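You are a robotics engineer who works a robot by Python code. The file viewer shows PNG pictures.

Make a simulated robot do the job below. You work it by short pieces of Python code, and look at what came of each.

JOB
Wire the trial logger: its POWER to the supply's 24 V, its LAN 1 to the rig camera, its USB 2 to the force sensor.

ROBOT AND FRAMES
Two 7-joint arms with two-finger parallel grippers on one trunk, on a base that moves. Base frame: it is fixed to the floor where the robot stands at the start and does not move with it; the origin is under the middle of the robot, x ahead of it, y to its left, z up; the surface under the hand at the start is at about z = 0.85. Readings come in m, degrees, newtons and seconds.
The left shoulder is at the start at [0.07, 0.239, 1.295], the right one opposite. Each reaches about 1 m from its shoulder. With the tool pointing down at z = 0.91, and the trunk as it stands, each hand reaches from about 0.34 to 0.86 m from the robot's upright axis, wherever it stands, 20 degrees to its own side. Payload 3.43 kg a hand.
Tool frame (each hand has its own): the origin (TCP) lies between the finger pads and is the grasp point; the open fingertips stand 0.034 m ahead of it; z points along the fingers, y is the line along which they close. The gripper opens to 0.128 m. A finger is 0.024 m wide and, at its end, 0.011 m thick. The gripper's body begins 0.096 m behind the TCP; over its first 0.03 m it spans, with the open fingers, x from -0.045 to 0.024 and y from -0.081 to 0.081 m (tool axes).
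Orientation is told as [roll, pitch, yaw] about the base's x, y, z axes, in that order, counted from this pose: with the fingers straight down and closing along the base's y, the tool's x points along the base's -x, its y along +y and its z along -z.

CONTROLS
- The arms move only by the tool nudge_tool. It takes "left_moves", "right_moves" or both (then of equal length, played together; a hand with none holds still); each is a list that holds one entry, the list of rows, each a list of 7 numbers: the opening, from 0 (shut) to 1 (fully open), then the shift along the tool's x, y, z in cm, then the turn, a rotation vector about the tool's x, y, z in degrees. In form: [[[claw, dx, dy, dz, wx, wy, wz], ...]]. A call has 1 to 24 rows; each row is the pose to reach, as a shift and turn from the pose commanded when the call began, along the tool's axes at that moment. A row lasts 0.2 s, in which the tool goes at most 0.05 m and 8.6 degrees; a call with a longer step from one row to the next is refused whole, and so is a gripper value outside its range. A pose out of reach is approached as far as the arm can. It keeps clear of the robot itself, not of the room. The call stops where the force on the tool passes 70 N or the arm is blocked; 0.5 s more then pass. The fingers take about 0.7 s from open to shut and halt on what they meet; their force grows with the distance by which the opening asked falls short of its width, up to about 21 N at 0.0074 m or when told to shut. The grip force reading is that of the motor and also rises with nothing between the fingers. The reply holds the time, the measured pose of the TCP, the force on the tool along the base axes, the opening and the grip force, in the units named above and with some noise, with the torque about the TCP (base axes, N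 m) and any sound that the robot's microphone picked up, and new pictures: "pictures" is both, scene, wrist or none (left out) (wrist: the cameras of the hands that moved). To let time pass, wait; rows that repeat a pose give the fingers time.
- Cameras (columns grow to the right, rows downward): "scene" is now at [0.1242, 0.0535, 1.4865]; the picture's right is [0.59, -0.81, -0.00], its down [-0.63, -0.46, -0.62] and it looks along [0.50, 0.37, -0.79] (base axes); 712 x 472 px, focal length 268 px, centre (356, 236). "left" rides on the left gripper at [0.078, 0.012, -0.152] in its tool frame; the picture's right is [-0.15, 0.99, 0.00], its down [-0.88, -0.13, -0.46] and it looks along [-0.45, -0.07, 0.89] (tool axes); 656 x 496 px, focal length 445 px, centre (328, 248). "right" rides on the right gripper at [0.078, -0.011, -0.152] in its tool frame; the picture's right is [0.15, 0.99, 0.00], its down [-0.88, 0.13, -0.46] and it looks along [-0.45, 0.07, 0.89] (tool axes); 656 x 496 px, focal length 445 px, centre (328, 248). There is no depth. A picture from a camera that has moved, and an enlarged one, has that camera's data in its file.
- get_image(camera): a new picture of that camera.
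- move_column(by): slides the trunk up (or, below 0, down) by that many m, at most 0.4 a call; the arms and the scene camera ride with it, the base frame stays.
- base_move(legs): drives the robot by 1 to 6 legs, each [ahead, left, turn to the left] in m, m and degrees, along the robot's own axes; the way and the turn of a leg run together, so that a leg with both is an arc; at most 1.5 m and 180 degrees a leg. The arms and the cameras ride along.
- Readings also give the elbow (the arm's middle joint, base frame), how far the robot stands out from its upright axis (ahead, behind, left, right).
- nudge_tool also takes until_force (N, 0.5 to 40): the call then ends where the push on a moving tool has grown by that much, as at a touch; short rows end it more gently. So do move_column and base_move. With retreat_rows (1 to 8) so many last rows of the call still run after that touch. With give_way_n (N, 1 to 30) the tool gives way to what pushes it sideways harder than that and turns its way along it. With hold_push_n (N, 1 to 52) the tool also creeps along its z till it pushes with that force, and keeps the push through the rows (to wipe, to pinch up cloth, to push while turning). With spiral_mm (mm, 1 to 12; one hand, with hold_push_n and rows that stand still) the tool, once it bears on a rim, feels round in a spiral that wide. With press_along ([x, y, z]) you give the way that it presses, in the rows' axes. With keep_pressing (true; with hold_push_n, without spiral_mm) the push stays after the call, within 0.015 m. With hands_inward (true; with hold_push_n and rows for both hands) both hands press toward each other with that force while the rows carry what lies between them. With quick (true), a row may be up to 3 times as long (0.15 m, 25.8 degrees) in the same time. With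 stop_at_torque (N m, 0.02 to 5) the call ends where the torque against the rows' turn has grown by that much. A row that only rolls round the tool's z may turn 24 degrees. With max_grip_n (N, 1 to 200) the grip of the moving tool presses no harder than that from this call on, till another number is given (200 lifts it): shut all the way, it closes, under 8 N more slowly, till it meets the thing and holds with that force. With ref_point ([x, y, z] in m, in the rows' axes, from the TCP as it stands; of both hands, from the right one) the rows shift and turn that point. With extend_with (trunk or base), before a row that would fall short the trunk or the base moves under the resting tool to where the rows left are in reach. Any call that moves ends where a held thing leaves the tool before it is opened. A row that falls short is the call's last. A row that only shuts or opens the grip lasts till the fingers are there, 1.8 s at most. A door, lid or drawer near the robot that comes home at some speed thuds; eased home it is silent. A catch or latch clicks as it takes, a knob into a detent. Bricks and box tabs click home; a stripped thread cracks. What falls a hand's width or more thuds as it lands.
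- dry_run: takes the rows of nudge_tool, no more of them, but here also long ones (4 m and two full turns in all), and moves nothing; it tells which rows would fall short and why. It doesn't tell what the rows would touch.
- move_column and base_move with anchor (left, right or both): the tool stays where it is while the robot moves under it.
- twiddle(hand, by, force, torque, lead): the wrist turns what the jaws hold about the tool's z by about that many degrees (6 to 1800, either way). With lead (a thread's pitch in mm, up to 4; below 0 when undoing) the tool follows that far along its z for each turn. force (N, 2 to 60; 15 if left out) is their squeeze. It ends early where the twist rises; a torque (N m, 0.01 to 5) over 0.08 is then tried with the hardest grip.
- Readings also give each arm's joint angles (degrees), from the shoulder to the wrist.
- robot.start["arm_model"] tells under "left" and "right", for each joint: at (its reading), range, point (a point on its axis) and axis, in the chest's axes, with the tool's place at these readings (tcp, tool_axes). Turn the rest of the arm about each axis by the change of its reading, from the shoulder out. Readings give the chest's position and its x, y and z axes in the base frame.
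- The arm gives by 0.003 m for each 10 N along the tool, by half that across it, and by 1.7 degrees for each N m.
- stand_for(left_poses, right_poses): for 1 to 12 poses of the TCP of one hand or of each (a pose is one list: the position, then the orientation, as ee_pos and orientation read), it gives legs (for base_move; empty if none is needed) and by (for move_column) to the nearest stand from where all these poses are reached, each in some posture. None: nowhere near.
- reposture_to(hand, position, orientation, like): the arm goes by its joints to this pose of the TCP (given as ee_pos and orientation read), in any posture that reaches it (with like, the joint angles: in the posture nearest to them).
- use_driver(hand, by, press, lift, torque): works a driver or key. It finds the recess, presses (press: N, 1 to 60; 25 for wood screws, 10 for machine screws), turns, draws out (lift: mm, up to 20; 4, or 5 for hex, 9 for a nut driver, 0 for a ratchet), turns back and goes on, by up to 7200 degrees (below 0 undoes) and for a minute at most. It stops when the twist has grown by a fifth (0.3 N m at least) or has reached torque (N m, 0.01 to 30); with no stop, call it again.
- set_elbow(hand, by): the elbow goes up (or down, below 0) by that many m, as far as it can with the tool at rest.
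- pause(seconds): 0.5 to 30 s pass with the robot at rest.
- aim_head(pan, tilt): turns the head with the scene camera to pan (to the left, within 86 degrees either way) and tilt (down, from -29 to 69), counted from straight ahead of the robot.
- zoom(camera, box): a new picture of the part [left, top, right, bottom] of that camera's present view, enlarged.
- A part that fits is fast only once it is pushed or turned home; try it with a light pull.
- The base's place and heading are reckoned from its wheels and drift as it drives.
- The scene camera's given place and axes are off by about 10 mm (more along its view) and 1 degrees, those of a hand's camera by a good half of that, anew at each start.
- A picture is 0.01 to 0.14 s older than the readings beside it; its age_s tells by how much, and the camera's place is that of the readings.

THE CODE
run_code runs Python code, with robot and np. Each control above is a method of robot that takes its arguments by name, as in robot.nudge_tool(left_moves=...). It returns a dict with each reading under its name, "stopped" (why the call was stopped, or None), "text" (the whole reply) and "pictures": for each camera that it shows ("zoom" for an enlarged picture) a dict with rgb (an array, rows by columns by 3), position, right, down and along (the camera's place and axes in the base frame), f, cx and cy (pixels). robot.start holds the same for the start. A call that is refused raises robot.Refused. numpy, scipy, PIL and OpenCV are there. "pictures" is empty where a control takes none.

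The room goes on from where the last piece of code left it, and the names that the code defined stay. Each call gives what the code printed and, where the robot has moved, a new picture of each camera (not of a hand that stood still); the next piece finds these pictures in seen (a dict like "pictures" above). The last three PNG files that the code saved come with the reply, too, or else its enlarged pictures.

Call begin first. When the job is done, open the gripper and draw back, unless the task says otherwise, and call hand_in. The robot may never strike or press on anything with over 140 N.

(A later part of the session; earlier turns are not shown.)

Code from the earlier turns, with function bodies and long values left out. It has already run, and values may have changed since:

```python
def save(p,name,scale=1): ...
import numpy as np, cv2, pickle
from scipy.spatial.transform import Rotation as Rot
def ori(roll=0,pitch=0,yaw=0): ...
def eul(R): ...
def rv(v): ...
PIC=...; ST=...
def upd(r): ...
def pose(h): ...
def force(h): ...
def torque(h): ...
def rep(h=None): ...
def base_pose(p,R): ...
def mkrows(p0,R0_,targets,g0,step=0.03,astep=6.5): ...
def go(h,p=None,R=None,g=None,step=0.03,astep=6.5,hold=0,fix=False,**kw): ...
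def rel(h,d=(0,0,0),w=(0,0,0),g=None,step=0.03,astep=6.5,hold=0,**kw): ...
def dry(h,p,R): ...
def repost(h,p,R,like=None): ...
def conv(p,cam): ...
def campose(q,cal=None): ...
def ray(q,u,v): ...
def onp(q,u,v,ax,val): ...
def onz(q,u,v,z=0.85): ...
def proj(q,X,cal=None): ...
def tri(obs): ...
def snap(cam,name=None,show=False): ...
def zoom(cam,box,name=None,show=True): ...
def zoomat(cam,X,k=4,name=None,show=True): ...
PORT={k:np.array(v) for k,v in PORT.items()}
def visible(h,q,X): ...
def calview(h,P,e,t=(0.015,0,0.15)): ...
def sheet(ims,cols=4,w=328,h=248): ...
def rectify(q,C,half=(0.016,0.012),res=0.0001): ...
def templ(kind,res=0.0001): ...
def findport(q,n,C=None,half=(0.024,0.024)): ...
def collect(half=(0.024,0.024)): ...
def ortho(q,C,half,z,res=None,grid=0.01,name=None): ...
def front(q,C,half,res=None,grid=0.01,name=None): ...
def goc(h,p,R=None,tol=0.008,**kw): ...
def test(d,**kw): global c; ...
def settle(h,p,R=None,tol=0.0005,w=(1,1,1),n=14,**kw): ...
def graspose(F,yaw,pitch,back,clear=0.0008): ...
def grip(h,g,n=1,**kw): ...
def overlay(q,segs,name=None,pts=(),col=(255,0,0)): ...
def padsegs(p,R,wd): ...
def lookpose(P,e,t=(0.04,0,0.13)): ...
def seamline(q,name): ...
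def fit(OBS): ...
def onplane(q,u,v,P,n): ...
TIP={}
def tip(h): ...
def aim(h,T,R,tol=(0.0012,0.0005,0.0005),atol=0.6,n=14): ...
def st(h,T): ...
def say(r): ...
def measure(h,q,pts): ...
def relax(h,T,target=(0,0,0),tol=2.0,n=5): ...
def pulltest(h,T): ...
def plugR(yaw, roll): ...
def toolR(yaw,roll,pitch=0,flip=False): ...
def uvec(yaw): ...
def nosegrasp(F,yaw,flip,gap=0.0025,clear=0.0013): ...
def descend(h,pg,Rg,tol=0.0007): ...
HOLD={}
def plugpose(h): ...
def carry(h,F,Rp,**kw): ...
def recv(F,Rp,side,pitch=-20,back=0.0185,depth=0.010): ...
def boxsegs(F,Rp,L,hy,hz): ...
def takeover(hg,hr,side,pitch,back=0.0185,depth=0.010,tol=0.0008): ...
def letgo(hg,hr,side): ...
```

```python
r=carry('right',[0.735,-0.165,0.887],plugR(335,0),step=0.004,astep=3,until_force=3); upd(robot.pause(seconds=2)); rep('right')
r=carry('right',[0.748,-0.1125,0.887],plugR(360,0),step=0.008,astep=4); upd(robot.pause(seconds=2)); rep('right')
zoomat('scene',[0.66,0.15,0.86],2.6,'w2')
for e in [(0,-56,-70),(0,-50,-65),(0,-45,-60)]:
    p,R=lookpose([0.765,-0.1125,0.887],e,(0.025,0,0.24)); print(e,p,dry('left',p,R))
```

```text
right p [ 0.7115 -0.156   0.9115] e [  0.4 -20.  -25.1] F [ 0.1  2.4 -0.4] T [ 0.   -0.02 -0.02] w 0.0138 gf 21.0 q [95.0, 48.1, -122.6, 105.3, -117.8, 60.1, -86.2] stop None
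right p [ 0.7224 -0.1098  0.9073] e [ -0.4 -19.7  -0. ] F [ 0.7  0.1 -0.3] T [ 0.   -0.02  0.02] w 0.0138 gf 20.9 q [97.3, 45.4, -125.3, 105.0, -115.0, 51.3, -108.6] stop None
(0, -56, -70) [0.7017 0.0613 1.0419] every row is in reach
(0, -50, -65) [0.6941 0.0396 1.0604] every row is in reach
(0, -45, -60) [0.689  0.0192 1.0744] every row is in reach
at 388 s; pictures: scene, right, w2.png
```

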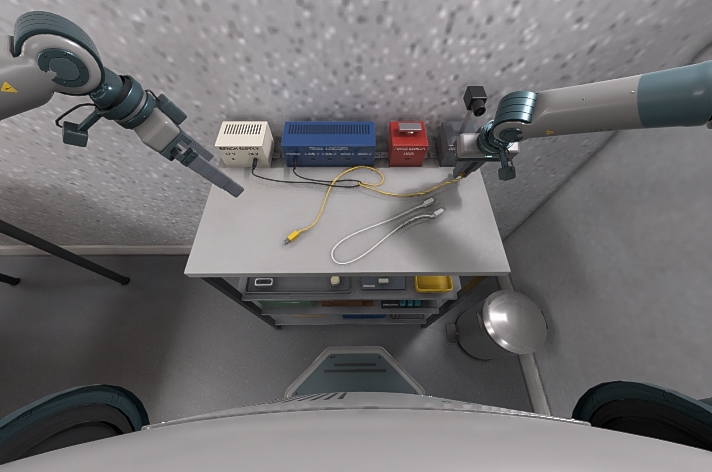

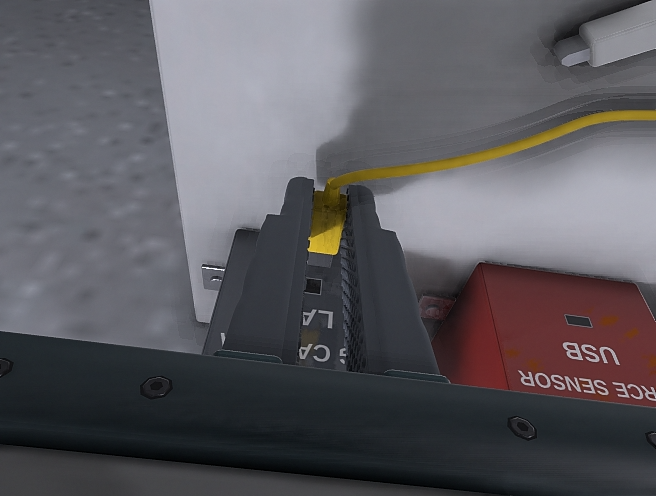

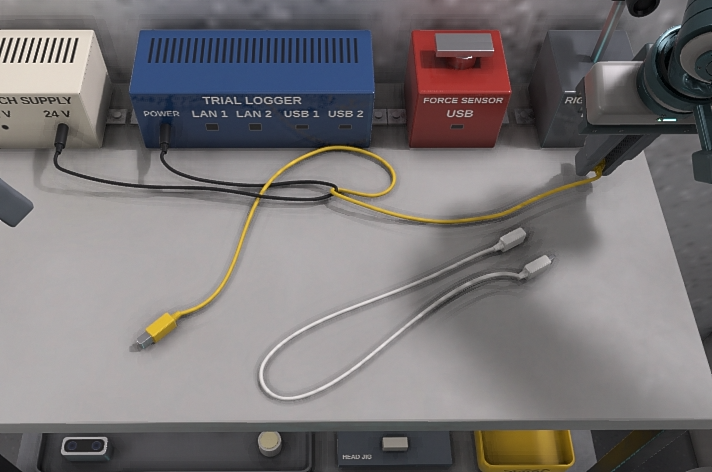

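```python
goc('left',[0.62,0.32,1.10],ori(0,-40,-40),g=0.0,tol=0.03); rep('left')
p,R=lookpose([0.765,-0.1125,0.887],(0,-56,-70),(0.025,0,0.25))
goc('left',p,R,hold=2); rep('left'); upd(robot.pause(seconds=0.6))
Fp,Rp=plugpose('right'); TIP['right']=HOLD['right'][0]+0.013*HOLD['right'][1][:,0]
q=zoomat('left',[0.755,-0.1125,0.887],6,'side1',False); overlay(q,boxsegs(Fp+0.013*Rp[:,0],Rp,0.013,0.00585,0.004),'side1',[PORT['cam']])
q=zoomat('right',[320,255],4,'own',False); overlay(q,boxsegs(Fp+0.013*Rp[:,0],Rp,0.013,0.00585,0.004),'own',[PORT['cam']])
print(Fp,Rot.from_matrix(Rp).as_euler('xyz',degrees=True))
print(findport(PIC['side1'],'cam',half=(0.014,0.012)),findport(PIC['own'],'cam',half=(0.014,0.012)))
```

```text
left p [0.6211 0.3225 1.1005] e [  0.2 -39.9 -40.4] F [-0.6 -0.7  0.6] T [-0.01 -0.01  0.01] w 0.0002 gf 14.5 q [80.4, 52.7, -78.5, 135.8, -119.5, 67.7, -133.7] stop None
  >> left joints allow a turn about the tool's z of: [40.0, -330.0]
left p [0.6992 0.0714 1.0504] e [  0.  -55.9 -69.7] F [ 0.3  0.1 -0.5] T [0.01 0.02 0.  ] w 0.0002 gf 14.3 q [74.0, 25.2, -83.8, 104.9, -116.6, 37.9, -165.3] stop None
  >> left joints allow a turn about the tool's z of: [80.0, -330.0]
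[ 0.7487 -0.1107  0.8851] [-0.1276  0.0429 -0.1382]
(array([496.9456, 252.7041]), 0.7062554359436035, array([ 0.7826, -0.1172,  0.8851])) (array([288.4787, 372.6127]), 0.6600485444068909, array([ 0.7826, -0.1139,  0.8864]))
at 395 s; pictures: scene, left, side1.png, own.png
```

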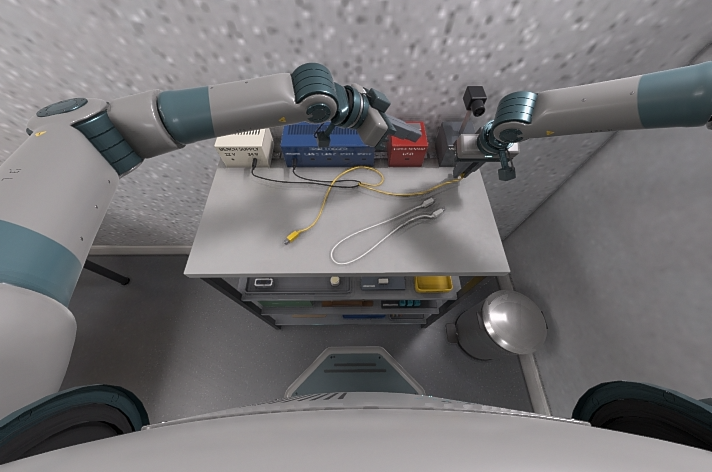

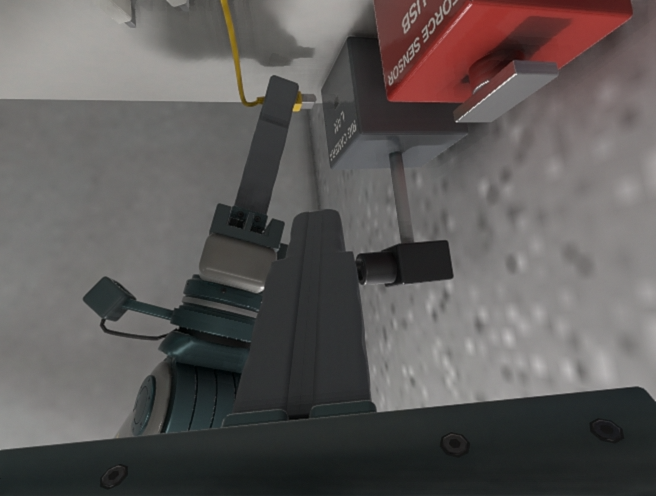

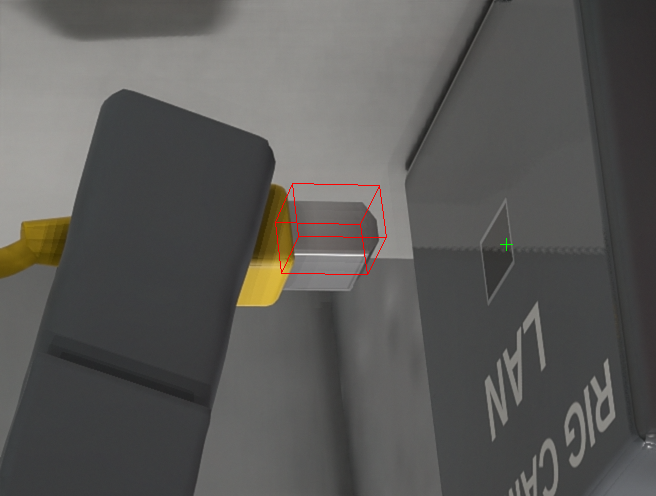

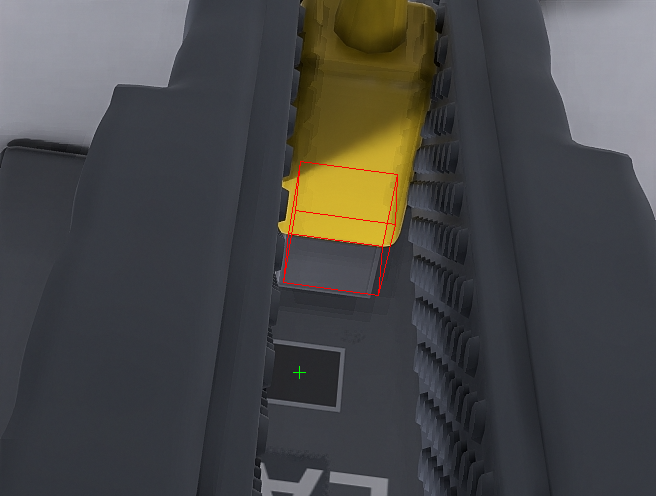

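```python
Pp,e1=tri([('side1',497,252.7),('own',288.5,372.6)]); print('port',Pp,e1)
A,e2=tri([('side1',364,256),('own',374,297)]); B,e3=tri([('side1',349,290),('own',279,287)]); print(A,B,e2,e3,A-B)
tp=(A+B)/2+[0.002,0,-0.004]; p,R=pose('right'); print('tip',tp,'model',tip('right'))
TIP['right']=R.T@(tp-p); print(TIP['right'])
T=Pp.copy(); Rin=plugR(0,0)@HOLD['right'][1].T; print(eul(Rin))
aim('right',T-[0.004,0,0],Rin,tol=(0.0015,0.0007,0.0007)); st('right',T)
q=zoomat('left',[0.77,-0.1125,0.887],6,'side2',False); overlay(q,[],'side2',[tip('right'),T])
q=zoomat('right',[320,255],4,'own2',False); overlay(q,[],'own2',[tip('right'),T])
```

```text
port [ 0.7816 -0.1139  0.8869] [array([0.9, 1.2]), array([ 0.5, -1.6])]
[ 0.7584 -0.1057  0.8918] [ 0.7589 -0.117   0.8916] [array([1.4, 1.6]), array([ 0.7, -2.4])] [array([1.8, 2.1]), array([ 1. , -3.2])] [-0.0005  0.0113  0.0002]
tip [ 0.7607 -0.1113  0.8877] model [ 0.7617 -0.1107  0.8851]
[-0.029  -0.0007  0.0313]
[ -0.0644 -19.8431   0.0922]
aim 10 [0.8 0.5 0.2] [ -0.2 -19.8   0.4]
tip-port mm [-3.2  0.5  0.2] F [-0.5  0.4 -0.4] T [-0.01  0.    0.03] e [ -0.2 -19.8   0.4] w 0.0138
at 406 s; pictures: scene, right, side2.png, own2.png
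```

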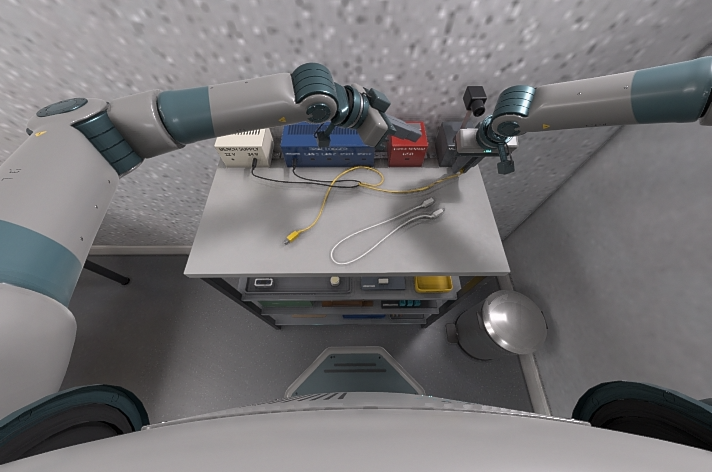

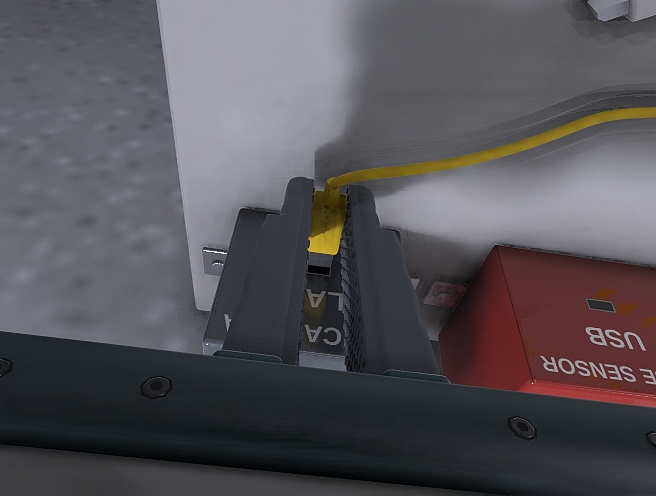

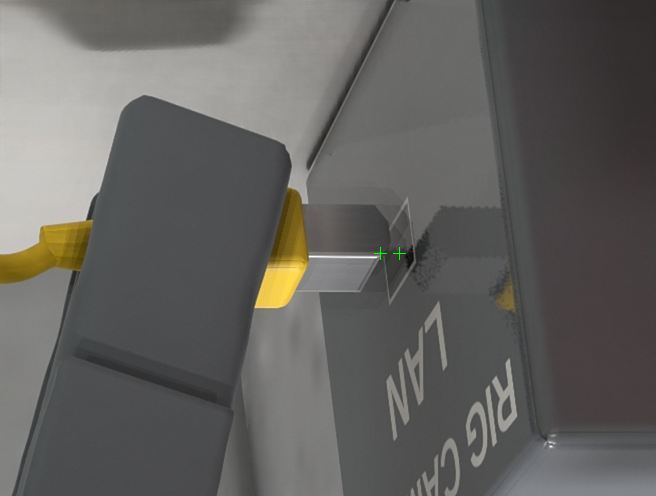

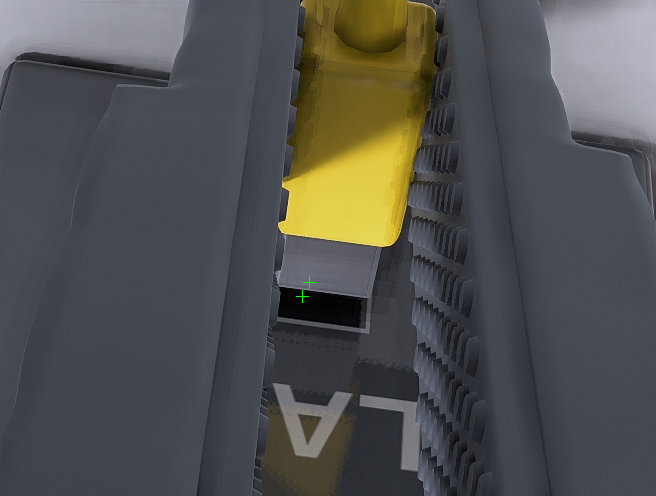

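```python
r=rel('right',[0.009,0,0],step=0.001,until_force=5); say(r); st('right',T)
q=zoomat('left',[0.77,-0.1125,0.887],6,'side2',False); overlay(q,[],'side2',[tip('right'),T])
```

```text
>> stopped in row 7 (right hand): the force on the tool changed by as much as was asked; the commanded pose now lies on the row's line, as far along as the tool got
tip-port mm [ 1.8 -0.2 -0.3] F [ 0.1 -0.2  0.3] T [-0.01 -0.01 -0.04] e [ -0.3 -19.7   0.5] w 0.0138
at 409 s; pictures: scene, right, side2.png
```

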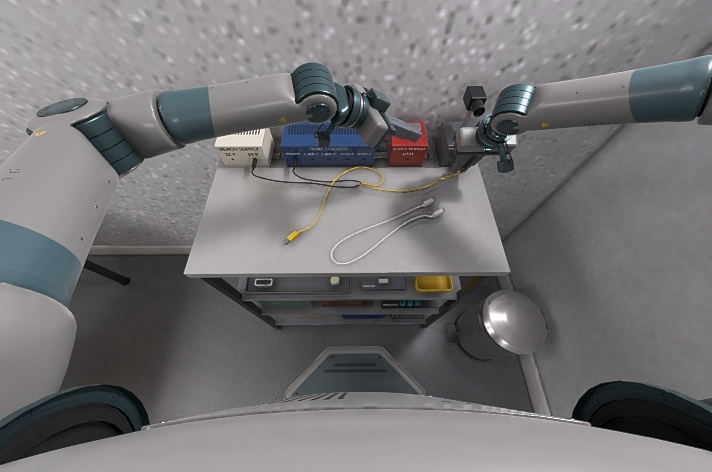

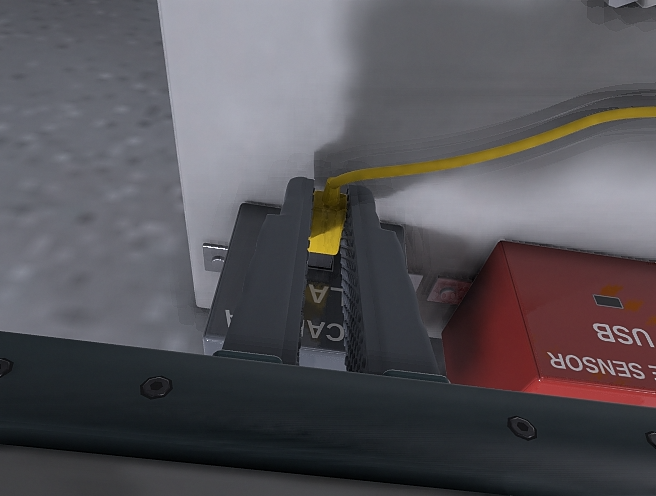

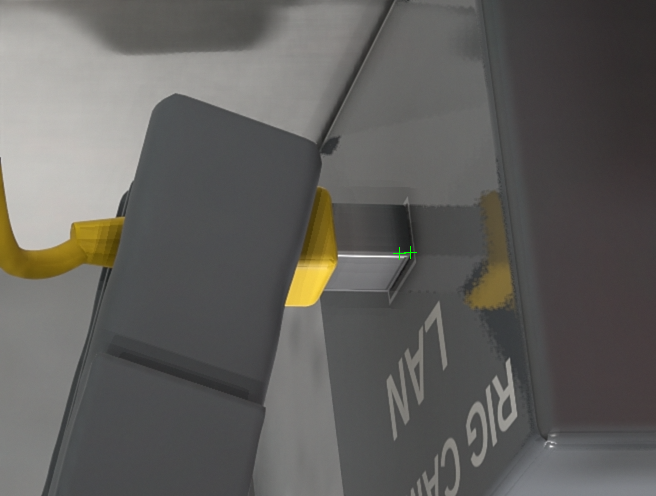

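```python
r=rel('right',[0.013,0,0.0004],step=0.001,until_force=12); say(r); st('right',T)
q=zoomat('left',[0.77,-0.1125,0.887],6,'side2',False); overlay(q,[],'side2',[tip('right'),T])
```

```text
tip-port mm [ 7.7 -0.3  0.4] F [-10.9   0.2   0.8] T [0.05 0.19 0.03] e [ -0.2 -19.1   0.5] w 0.0138
at 412 s; pictures: scene, right, side2.png
```

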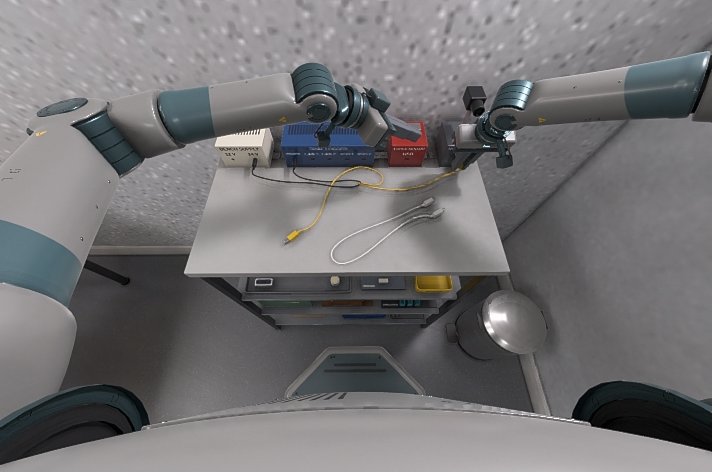

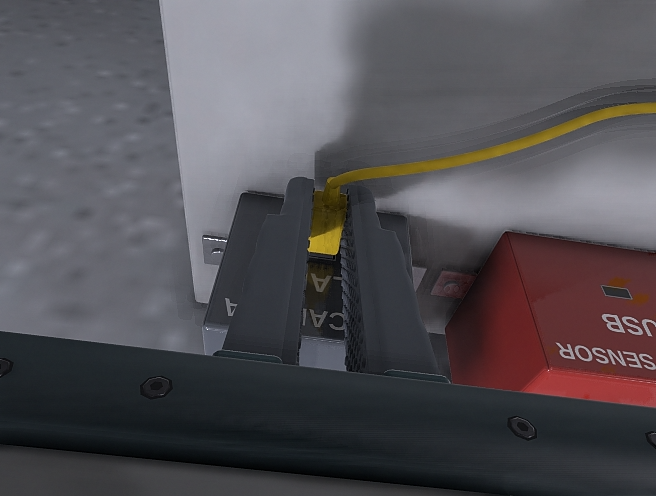

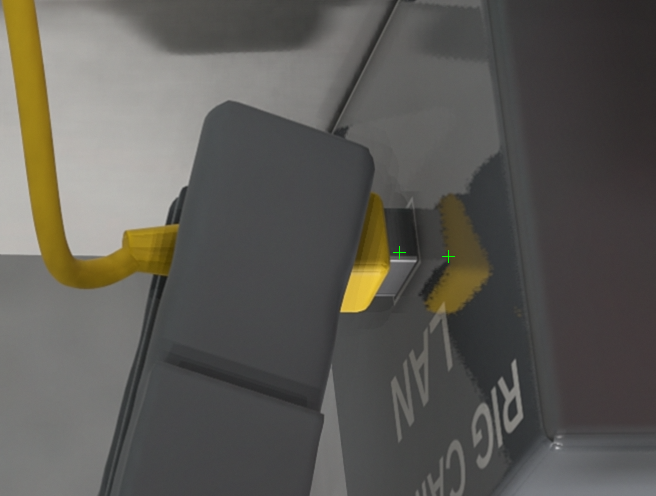

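```python
r=rel('right',[0.007,0,0],step=0.001,until_force=9); say(r); st('right',T)
q=zoomat('left',[0.77,-0.1125,0.887],6,'side2',False); overlay(q,[],'side2',[tip('right'),T])
```

```text
>> heard: snap
  >> stopped in row 7 (right hand): the force on the tool changed by as much as was asked; the commanded pose now lies on the row's line, as far along as the tool got
tip-port mm [13.9 -0.7  0.1] F [-5.1 -0.4  1.3] T [-0.02  0.1  -0.07] e [ -0.2 -19.3   0.4] w 0.0138
at 415 s; pictures: scene, right, side2.png
```

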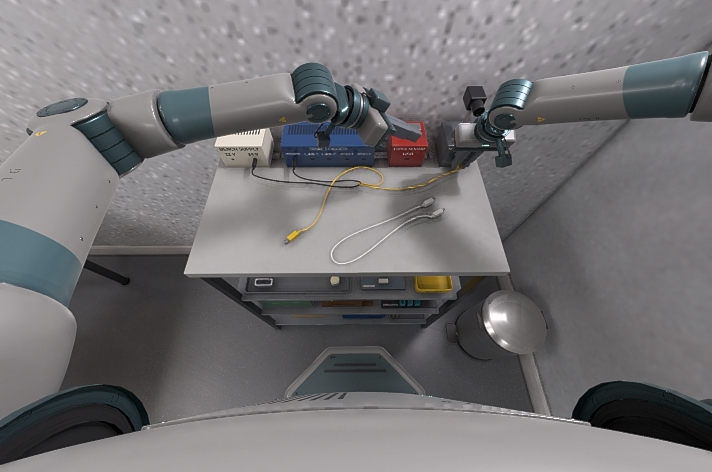

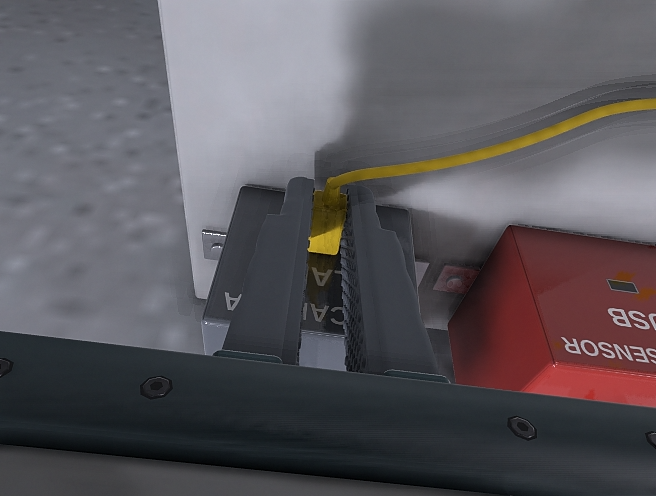

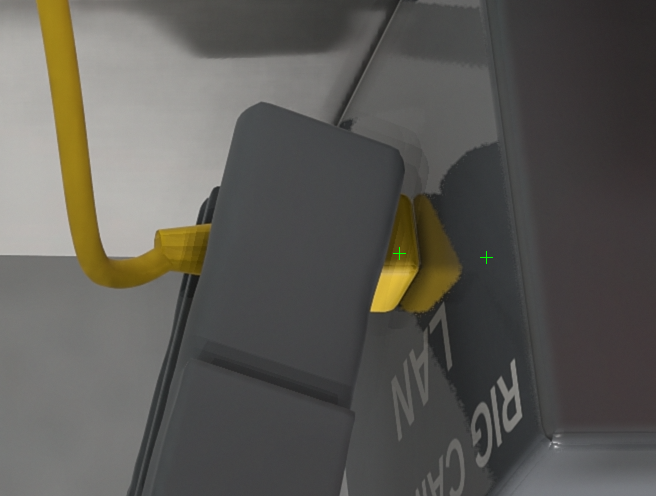

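```python
def pulltest(h,T):
    relax(h,T)
    for i in range(3):
        r=rel(h,[-0.0012,0,0],step=0.0006); say(r); st(h,T)
        if force(h)[0]>2.0: break
pulltest('right',T); relax('right',T)
grip('right',0.22,2)
r=rel('right',-0.035*pose('right')[1][:,2],step=0.006,until_force=3); say(r); rep('right')
q=zoomat('left',[0.77,-0.1125,0.887],6,'side2')
goc('right',[0.62,-0.12,1.03],ori(0,-20,0))
goc('left',[0.62,0.40,1.10],ori(0,-30,-20))
goc('left',[0.55,0.55,1.10],ori(0,-10,60),g=0.32)
goc('right',[0.50,0.25,1.02],ori(0,0,0),g=0.25,hold=2)
q=snap('right','top2'); ortho(q,[0.56,0.33],0.08,0.865,grid=0.02,name='o1')
```

```text
tip-port mm [14.  -0.7  0.1] F [0.2 0.9 0.2] T [ 0.03 -0.02 -0.01] e [ -0.1 -19.6   0.4] w 0.0138
tip-port mm [14.  -0.8  0.1] F [ 3.1 -0.7  1.5] T [-0.03 -0.03 -0.06] e [ -0.3 -19.7   0.3] w 0.0138
tip-port mm [13.9 -0.7 -0. ] F [-0.2 -0.5 -1.5] T [-0.02  0.09 -0.02] e [ -0.  -19.3   0.3] w 0.0138
right p [ 0.7441 -0.1143  0.9395] e [ -0.  -19.3   0.3] F [ 0.6  0.4 -0.2] T [-0.02 -0.03 -0.02] w 0.0281 gf 0.1 q [99.6, 45.2, -123.1, 102.3, -108.7, 53.1, -114.9] stop None
  >> right joints allow a turn about the tool's z of: [300.0, -60.0]
at 438 s; pictures: scene, right, left, side2.png, o1.png
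```

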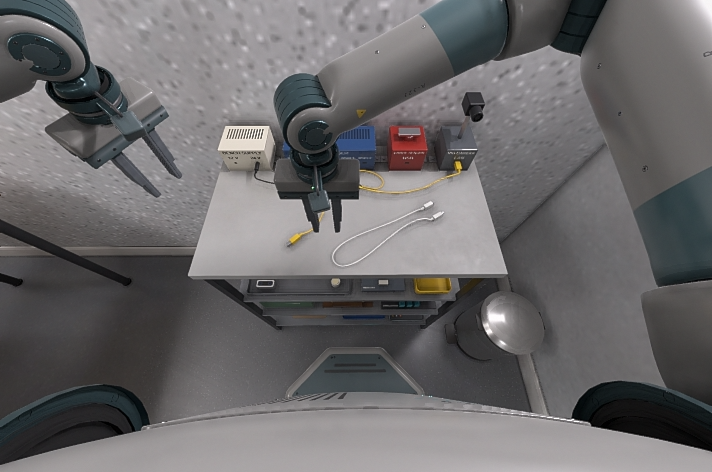

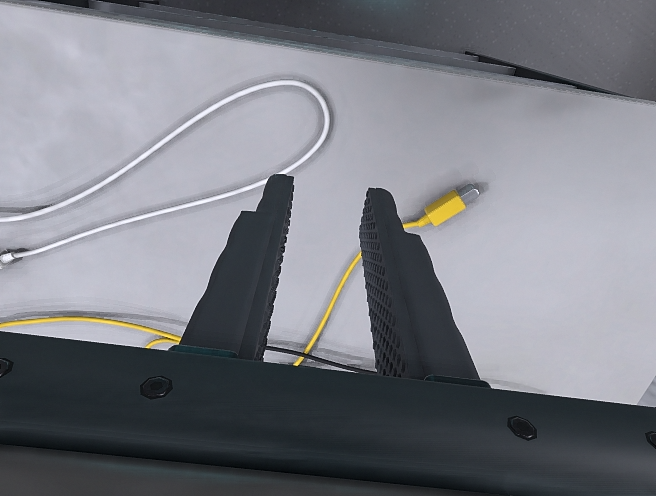

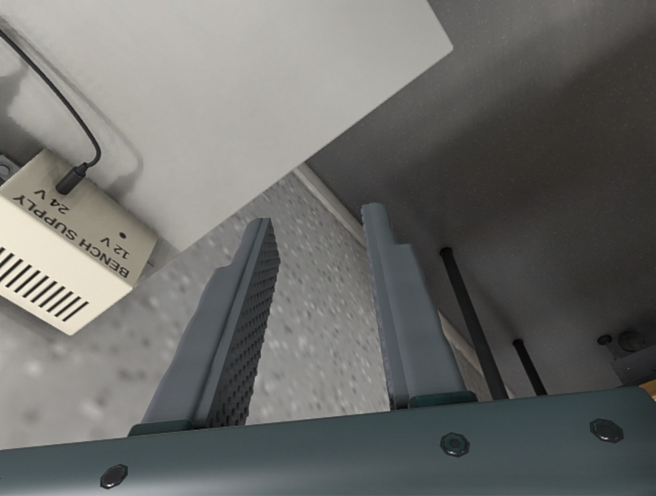

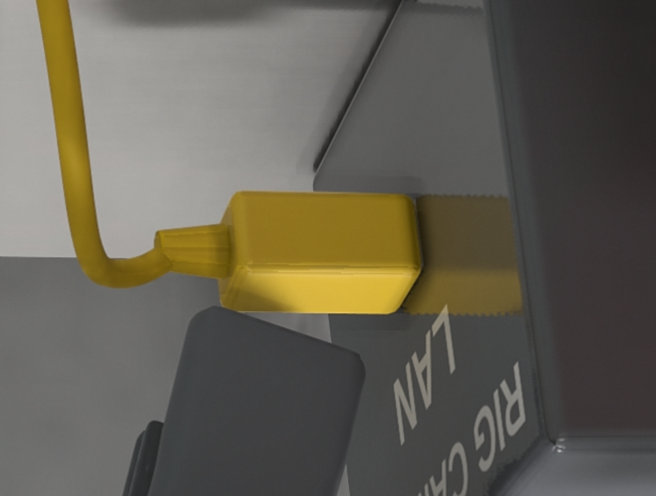

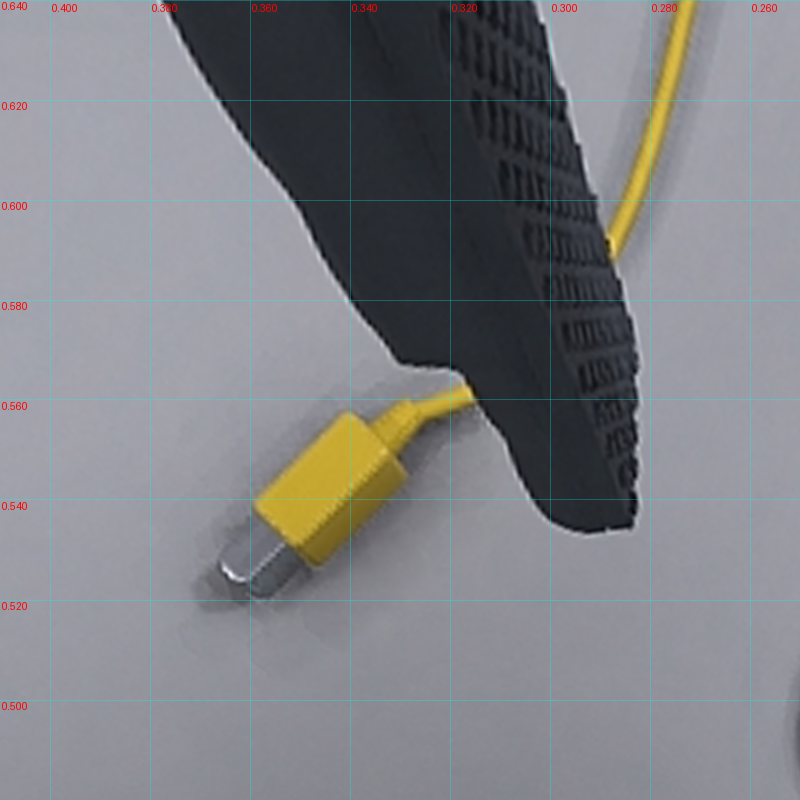

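```python
F=np.array([0.5352,0.3548,0.858]); yaw=134.4
pg,Rg=nosegrasp(F,yaw,True)
goc('right',pg+[0,0,0.035],Rg,g=0.25,hold=2); rep('right')
q=zoomat('right',F,3,'y2z',False)
ortho(q,F[:2],0.035,0.866,name='o2')
```

```text
right p [0.5252 0.3657 0.9174] e [ -0.3  -0.5 -45.8] F [ 0.4  0.4 -0.2] T [ 0.01 -0.   -0.01] w 0.0319 gf 0.0 q [88.9, -10.3, -111.3, 91.9, -92.2, 69.4, -31.3] stop None
  >> right joints allow a turn about the tool's z of: [200.0, -140.0]
at 441 s; pictures: scene, right, o2.png
```

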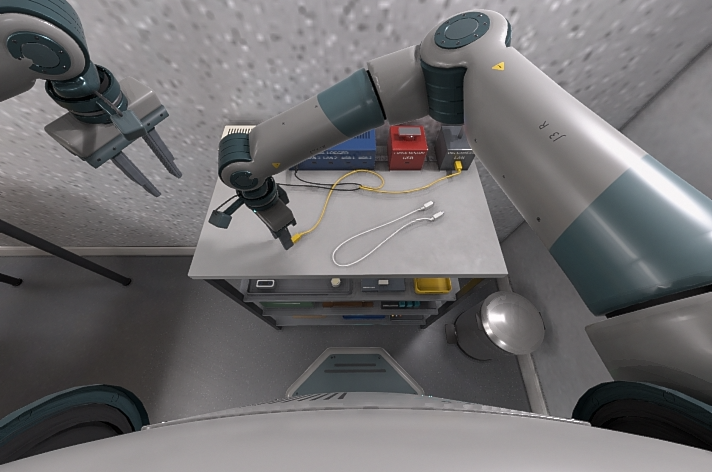

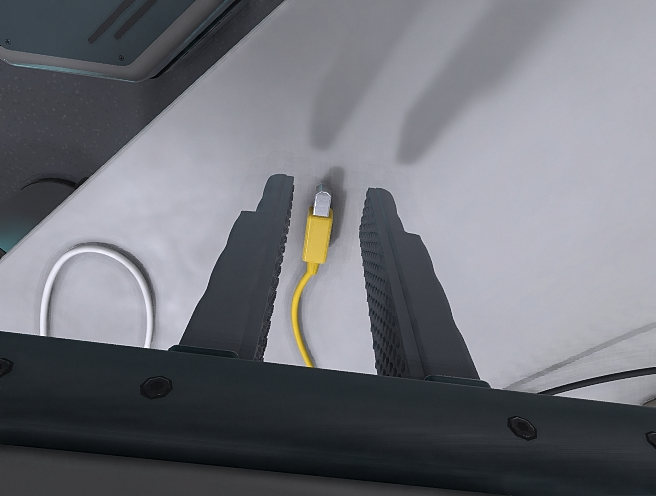

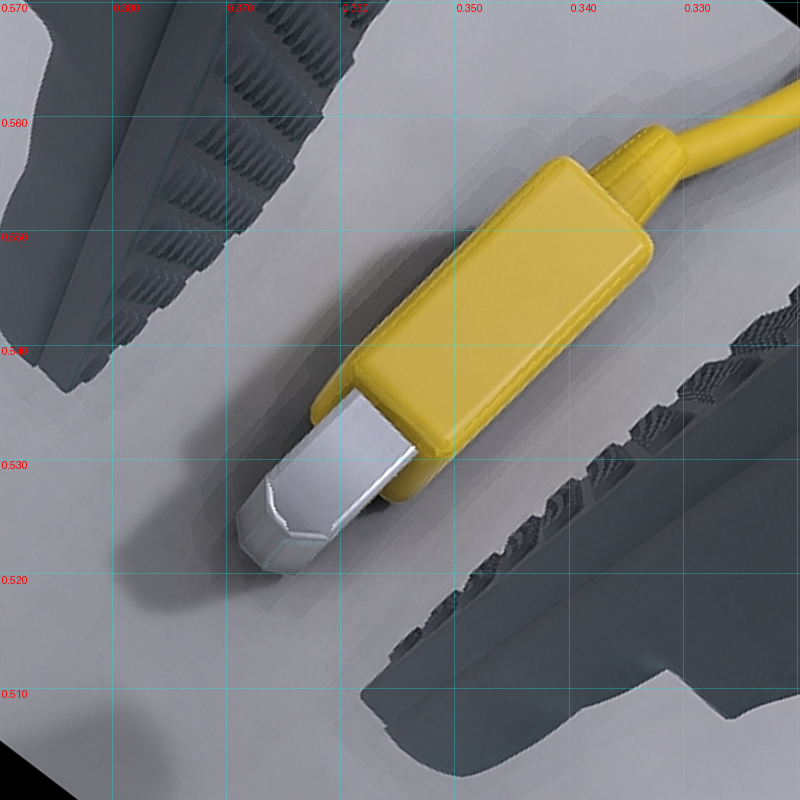

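```python
F=np.array([0.5337,0.3553,0.8578]); yaw=135.4
pg,Rg=nosegrasp(F,yaw,True)
descend('right',pg,Rg)
grip('right',0.0); upd(robot.pause(seconds=0.5)); rep('right')
pgr,Rgr=pose('right'); f=Rgr.T@(F-pgr); print(f); f[1]=0
HOLD['right']=(f,ori(0,0,180).T)
r=rel('right',[0.003,0,0.03],step=0.006,until_force=4); say(r)
carry('right',[0.53,0.31,0.91],plugR(160,-15),step=0.01,astep=5)
carry('right',[0.525,0.26,0.915],plugR(180,-45),step=0.01,astep=5,hold=1); rep('right')
goc('left',[0.55,0.48,1.08],toolR(130,10,-10),g=0.32)
Fp,Rp=plugpose('right'); pr,Rr,Rq=recv(Fp,Rp,+1,-15); print(pr,eul(Rr))
goc('left',pr-0.12*Rr[:,2],Rr)
goc('left',pr-0.04*Rr[:,2],Rr,step=0.01,hold=2); upd(robot.pause(seconds=0.5)); rep()
Fp,Rp=plugpose('right')
q=zoomat('left',Fp-0.012*Rp[:,0],4,'h1',False); overlay(q,boxsegs(Fp,Rp,0.026,0.006,0.0075),'h1',[Fp])
q=zoomat('scene',Fp,5,'h2')
```

```text
descend 6 [-0.1  0.5 -0.1] [-0.9 -0.1 -0.2]
right p [0.5232 0.3659 0.8845] e [ -0.    0.1 -44.4] F [ 0.6  0.4 -0.4] T [ 0.01 -0.   -0.01] w 0.007 gf 21.2 q [85.9, -10.4, -113.3, 90.5, -94.8, 67.2, -33.0] stop None
[-0.0149 -0.0003  0.0267]
right p [0.5092 0.2398 0.9354] e [45.1 -0.4 -0.1] F [ 0.5 -0.4 -0.9] T [ 0.06  0.02 -0.01] w 0.007 gf 21.0 q [84.6, 28.8, -118.1, 123.1, -130.2, 24.1, -66.7] stop None
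  >> right joints allow a turn about the tool's z of: [310.0, -140.0]
[0.5488 0.2746 0.9331] [ 45.8175 -10.1708 169.2033]
left p [0.5597 0.3016 0.9599] e [ 45.9 -10.1 169. ] F [ 0.8 -0.6  0.4] T [-0.01 -0.01  0.04] w 0.041 gf 0.0 q [66.7, 50.0, -84.7, 108.9, -66.1, 57.4, 37.4] stop None
right p [0.5092 0.2396 0.9356] e [45.1 -0.4 -0.1] F [ 0.5  0.5 -0.3] T [0.02 0.   0.  ] w 0.007 gf 21.2 q [85.1, 28.9, -118.0, 123.5, -129.9, 24.3, -66.5] stop None
at 464 s; pictures: scene, right, left, h1.png, h2.png
```

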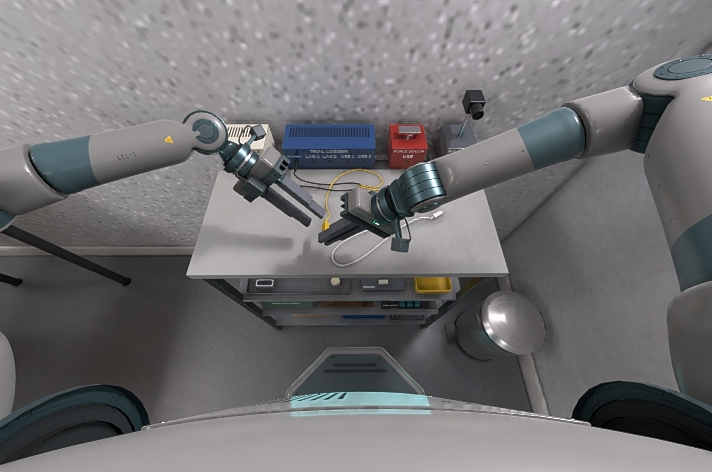

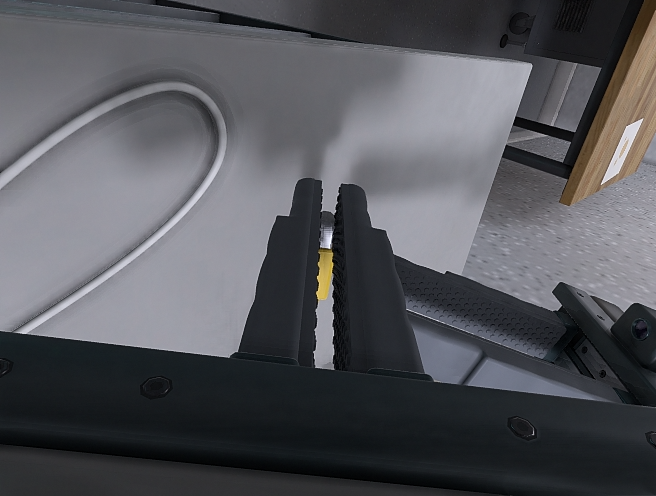

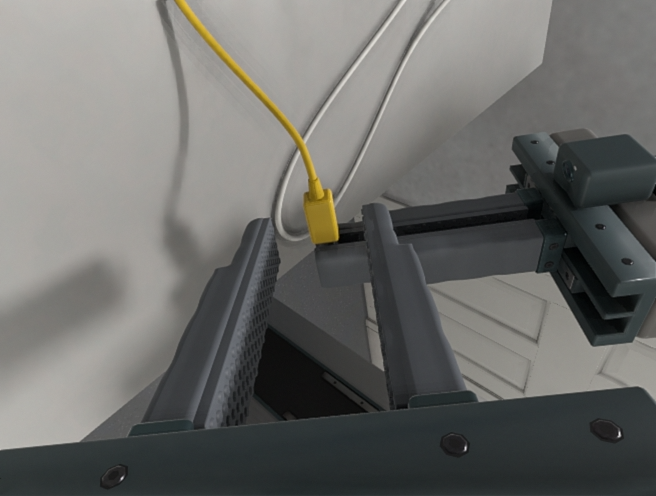

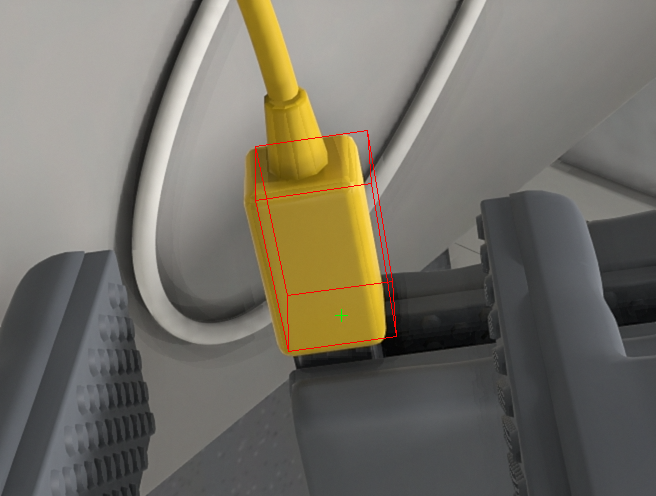

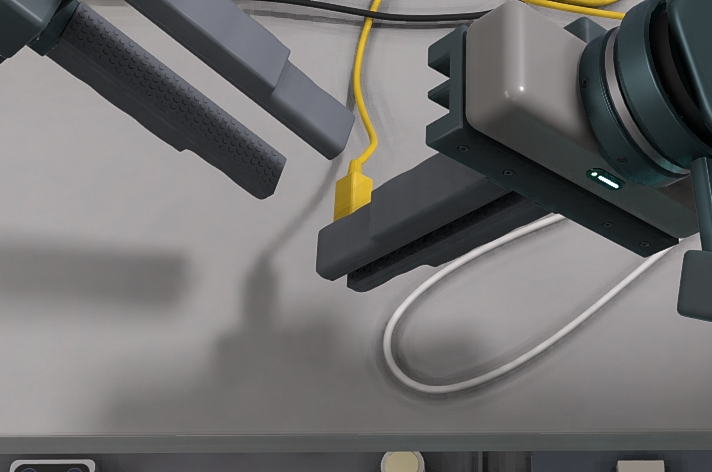

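```python
HOLD['right']=(f+[0.0004,0,0.0013],ori(0,0,180).T)
Fp,Rq=takeover('right','left',+1,-15)
grip('left',0.0); upd(robot.pause(seconds=0.6)); rep()
assert 0.012<ST['left_grip_width']<0.0155
q=zoomat('left',Fp-0.012*Rq[:,0],4,'h2')
letgo('right','left',+1)
q=zoomat('left',[322,255],4,'h1')
goc('right',[0.52,0.0,1.08],ori(20,0,0))
carry('left',[0.55,0.33,0.925],plugR(150,0),step=0.01,astep=5,hold=2); rep('left')
```

```text
takeover 1 [ 0.6  0.3 -0.4] [ 0.1  0.1 -0.3] [-0.7 -0.7 -0.7] [-0.2  0.1  0.1]
left p [0.5492 0.2751 0.9316] e [ 45.7 -10.3 169.8] F [ 1.2 -0.3  0.8] T [-0.08  0.1   0.13] w 0.0141 gf 21.0 q [64.6, 47.2, -86.6, 109.5, -70.6, 53.5, 40.8] stop None
right p [0.5092 0.2397 0.9354] e [45.  -0.3 -0.1] F [-0.5  0.4 -0.8] T [ 0.03 -0.04 -0.04] w 0.007 gf 20.9 q [84.9, 28.9, -117.8, 123.5, -130.1, 24.5, -66.3] stop None
hold [-0.019  -0.0001  0.028 ] [-0.9677 -0.0072  0.252 ]
left p [0.5728 0.3195 0.9462] e [ -0.3 -14.3 150.5] F [-0.2 -0.6  0.4] T [ 0.01 -0.    0.02] w 0.014 gf 21.0 q [84.1, 29.3, -101.7, 107.5, -88.9, 87.2, 49.1] stop None
  >> left joints allow a turn about the tool's z of: [220.0, -120.0]
at 479 s; pictures: scene, right, left, h2.png, h1.png
```

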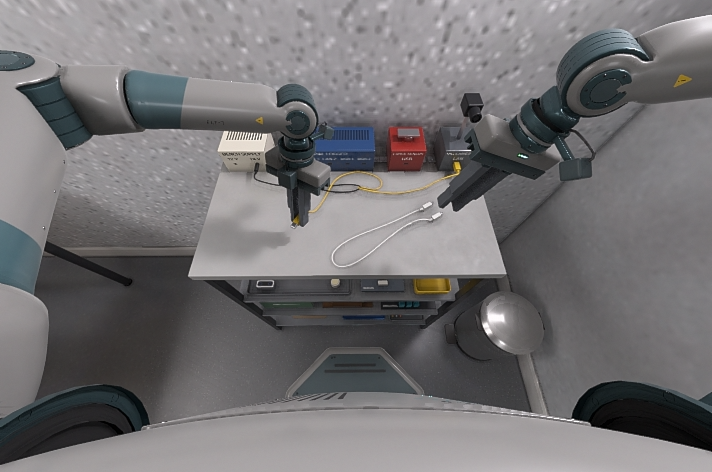

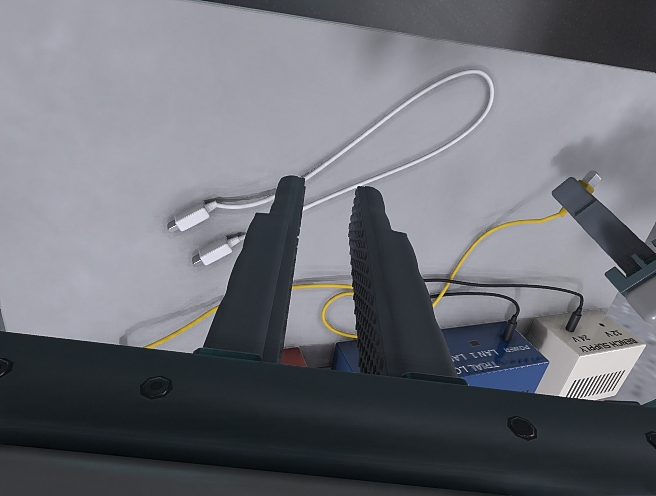

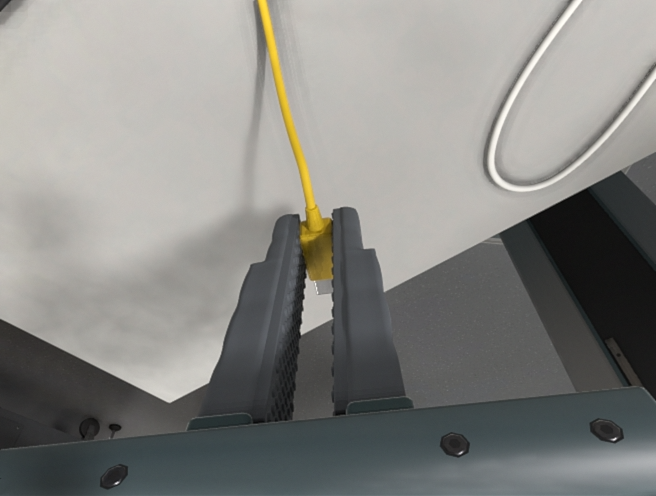

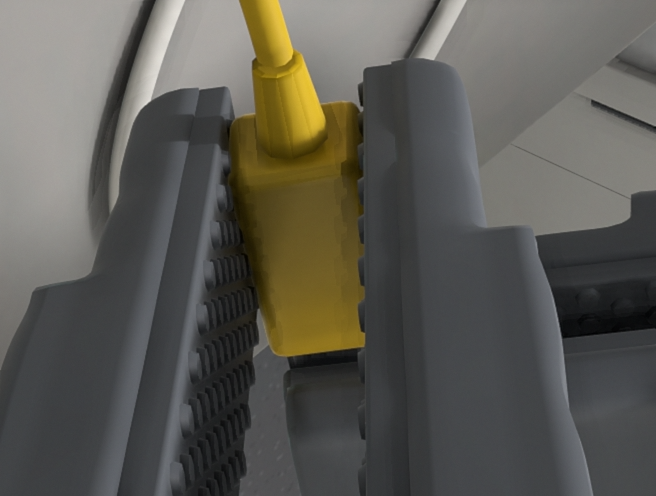

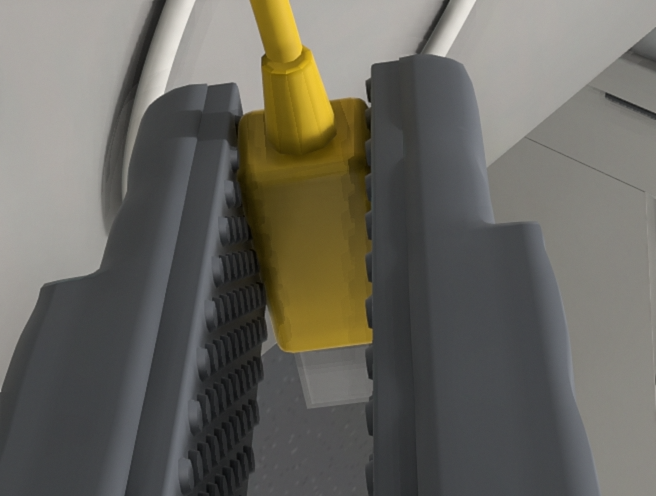

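```python
def square(h):
    f,A=HOLD[h]; x=A[:,0].copy(); x[1]=0; x/=np.linalg.norm(x); y=np.array([0,np.sign(A[1,1]),0.]); f=f.copy(); f[1]=0
    HOLD[h]=(f,np.array([x,y,np.cross(x,y)]).T)
square('left')
for F_,yw in (([0.61,0.385,0.93],110),([0.68,0.385,0.93],60),([0.73,0.335,0.925],18),([0.752,0.308,0.912],0)):
    r=carry('left',F_,plugR(yw,0),step=0.007,astep=4,until_force=3); print(np.round(force('left'),1))
p,R=lookpose([0.765,0.308,0.887],(0,-56,72),(0.025,0,0.23))
goc('right',[0.62,0.05,1.10],ori(0,-35,30),g=0.0)
goc('right',p,R,hold=2); rep(); upd(robot.pause(seconds=0.5))
q=zoomat('right',[0.74,0.308,0.887],3,'side1')
```

```text
[-0.2  1.2  0.6]
[-0.3  0.7  0. ]
[-0.1 -0.1 -0.5]
[ 1.   0.5 -0.1]
left p [0.724  0.3053 0.9358] e [  0.2 -14.7  -0. ] F [-0.6 -0.3 -1.2] T [-0.    0.02  0.01] w 0.014 gf 20.8 q [90.0, 27.4, -111.9, 99.6, -109.7, 64.9, -100.6] stop None
right p [0.7118 0.1388 1.0361] e [ -0.2 -55.8  72.4] F [ 0.4  0.5 -0.5] T [0.   0.01 0.03] w 0.0002 gf 16.2 q [106.5, 32.4, -137.8, 105.0, -129.4, -8.7, -140.0] stop None
  >> right joints allow a turn about the tool's z of: [330.0, -60.0]
at 495 s; pictures: scene, right, left, side1.png
```

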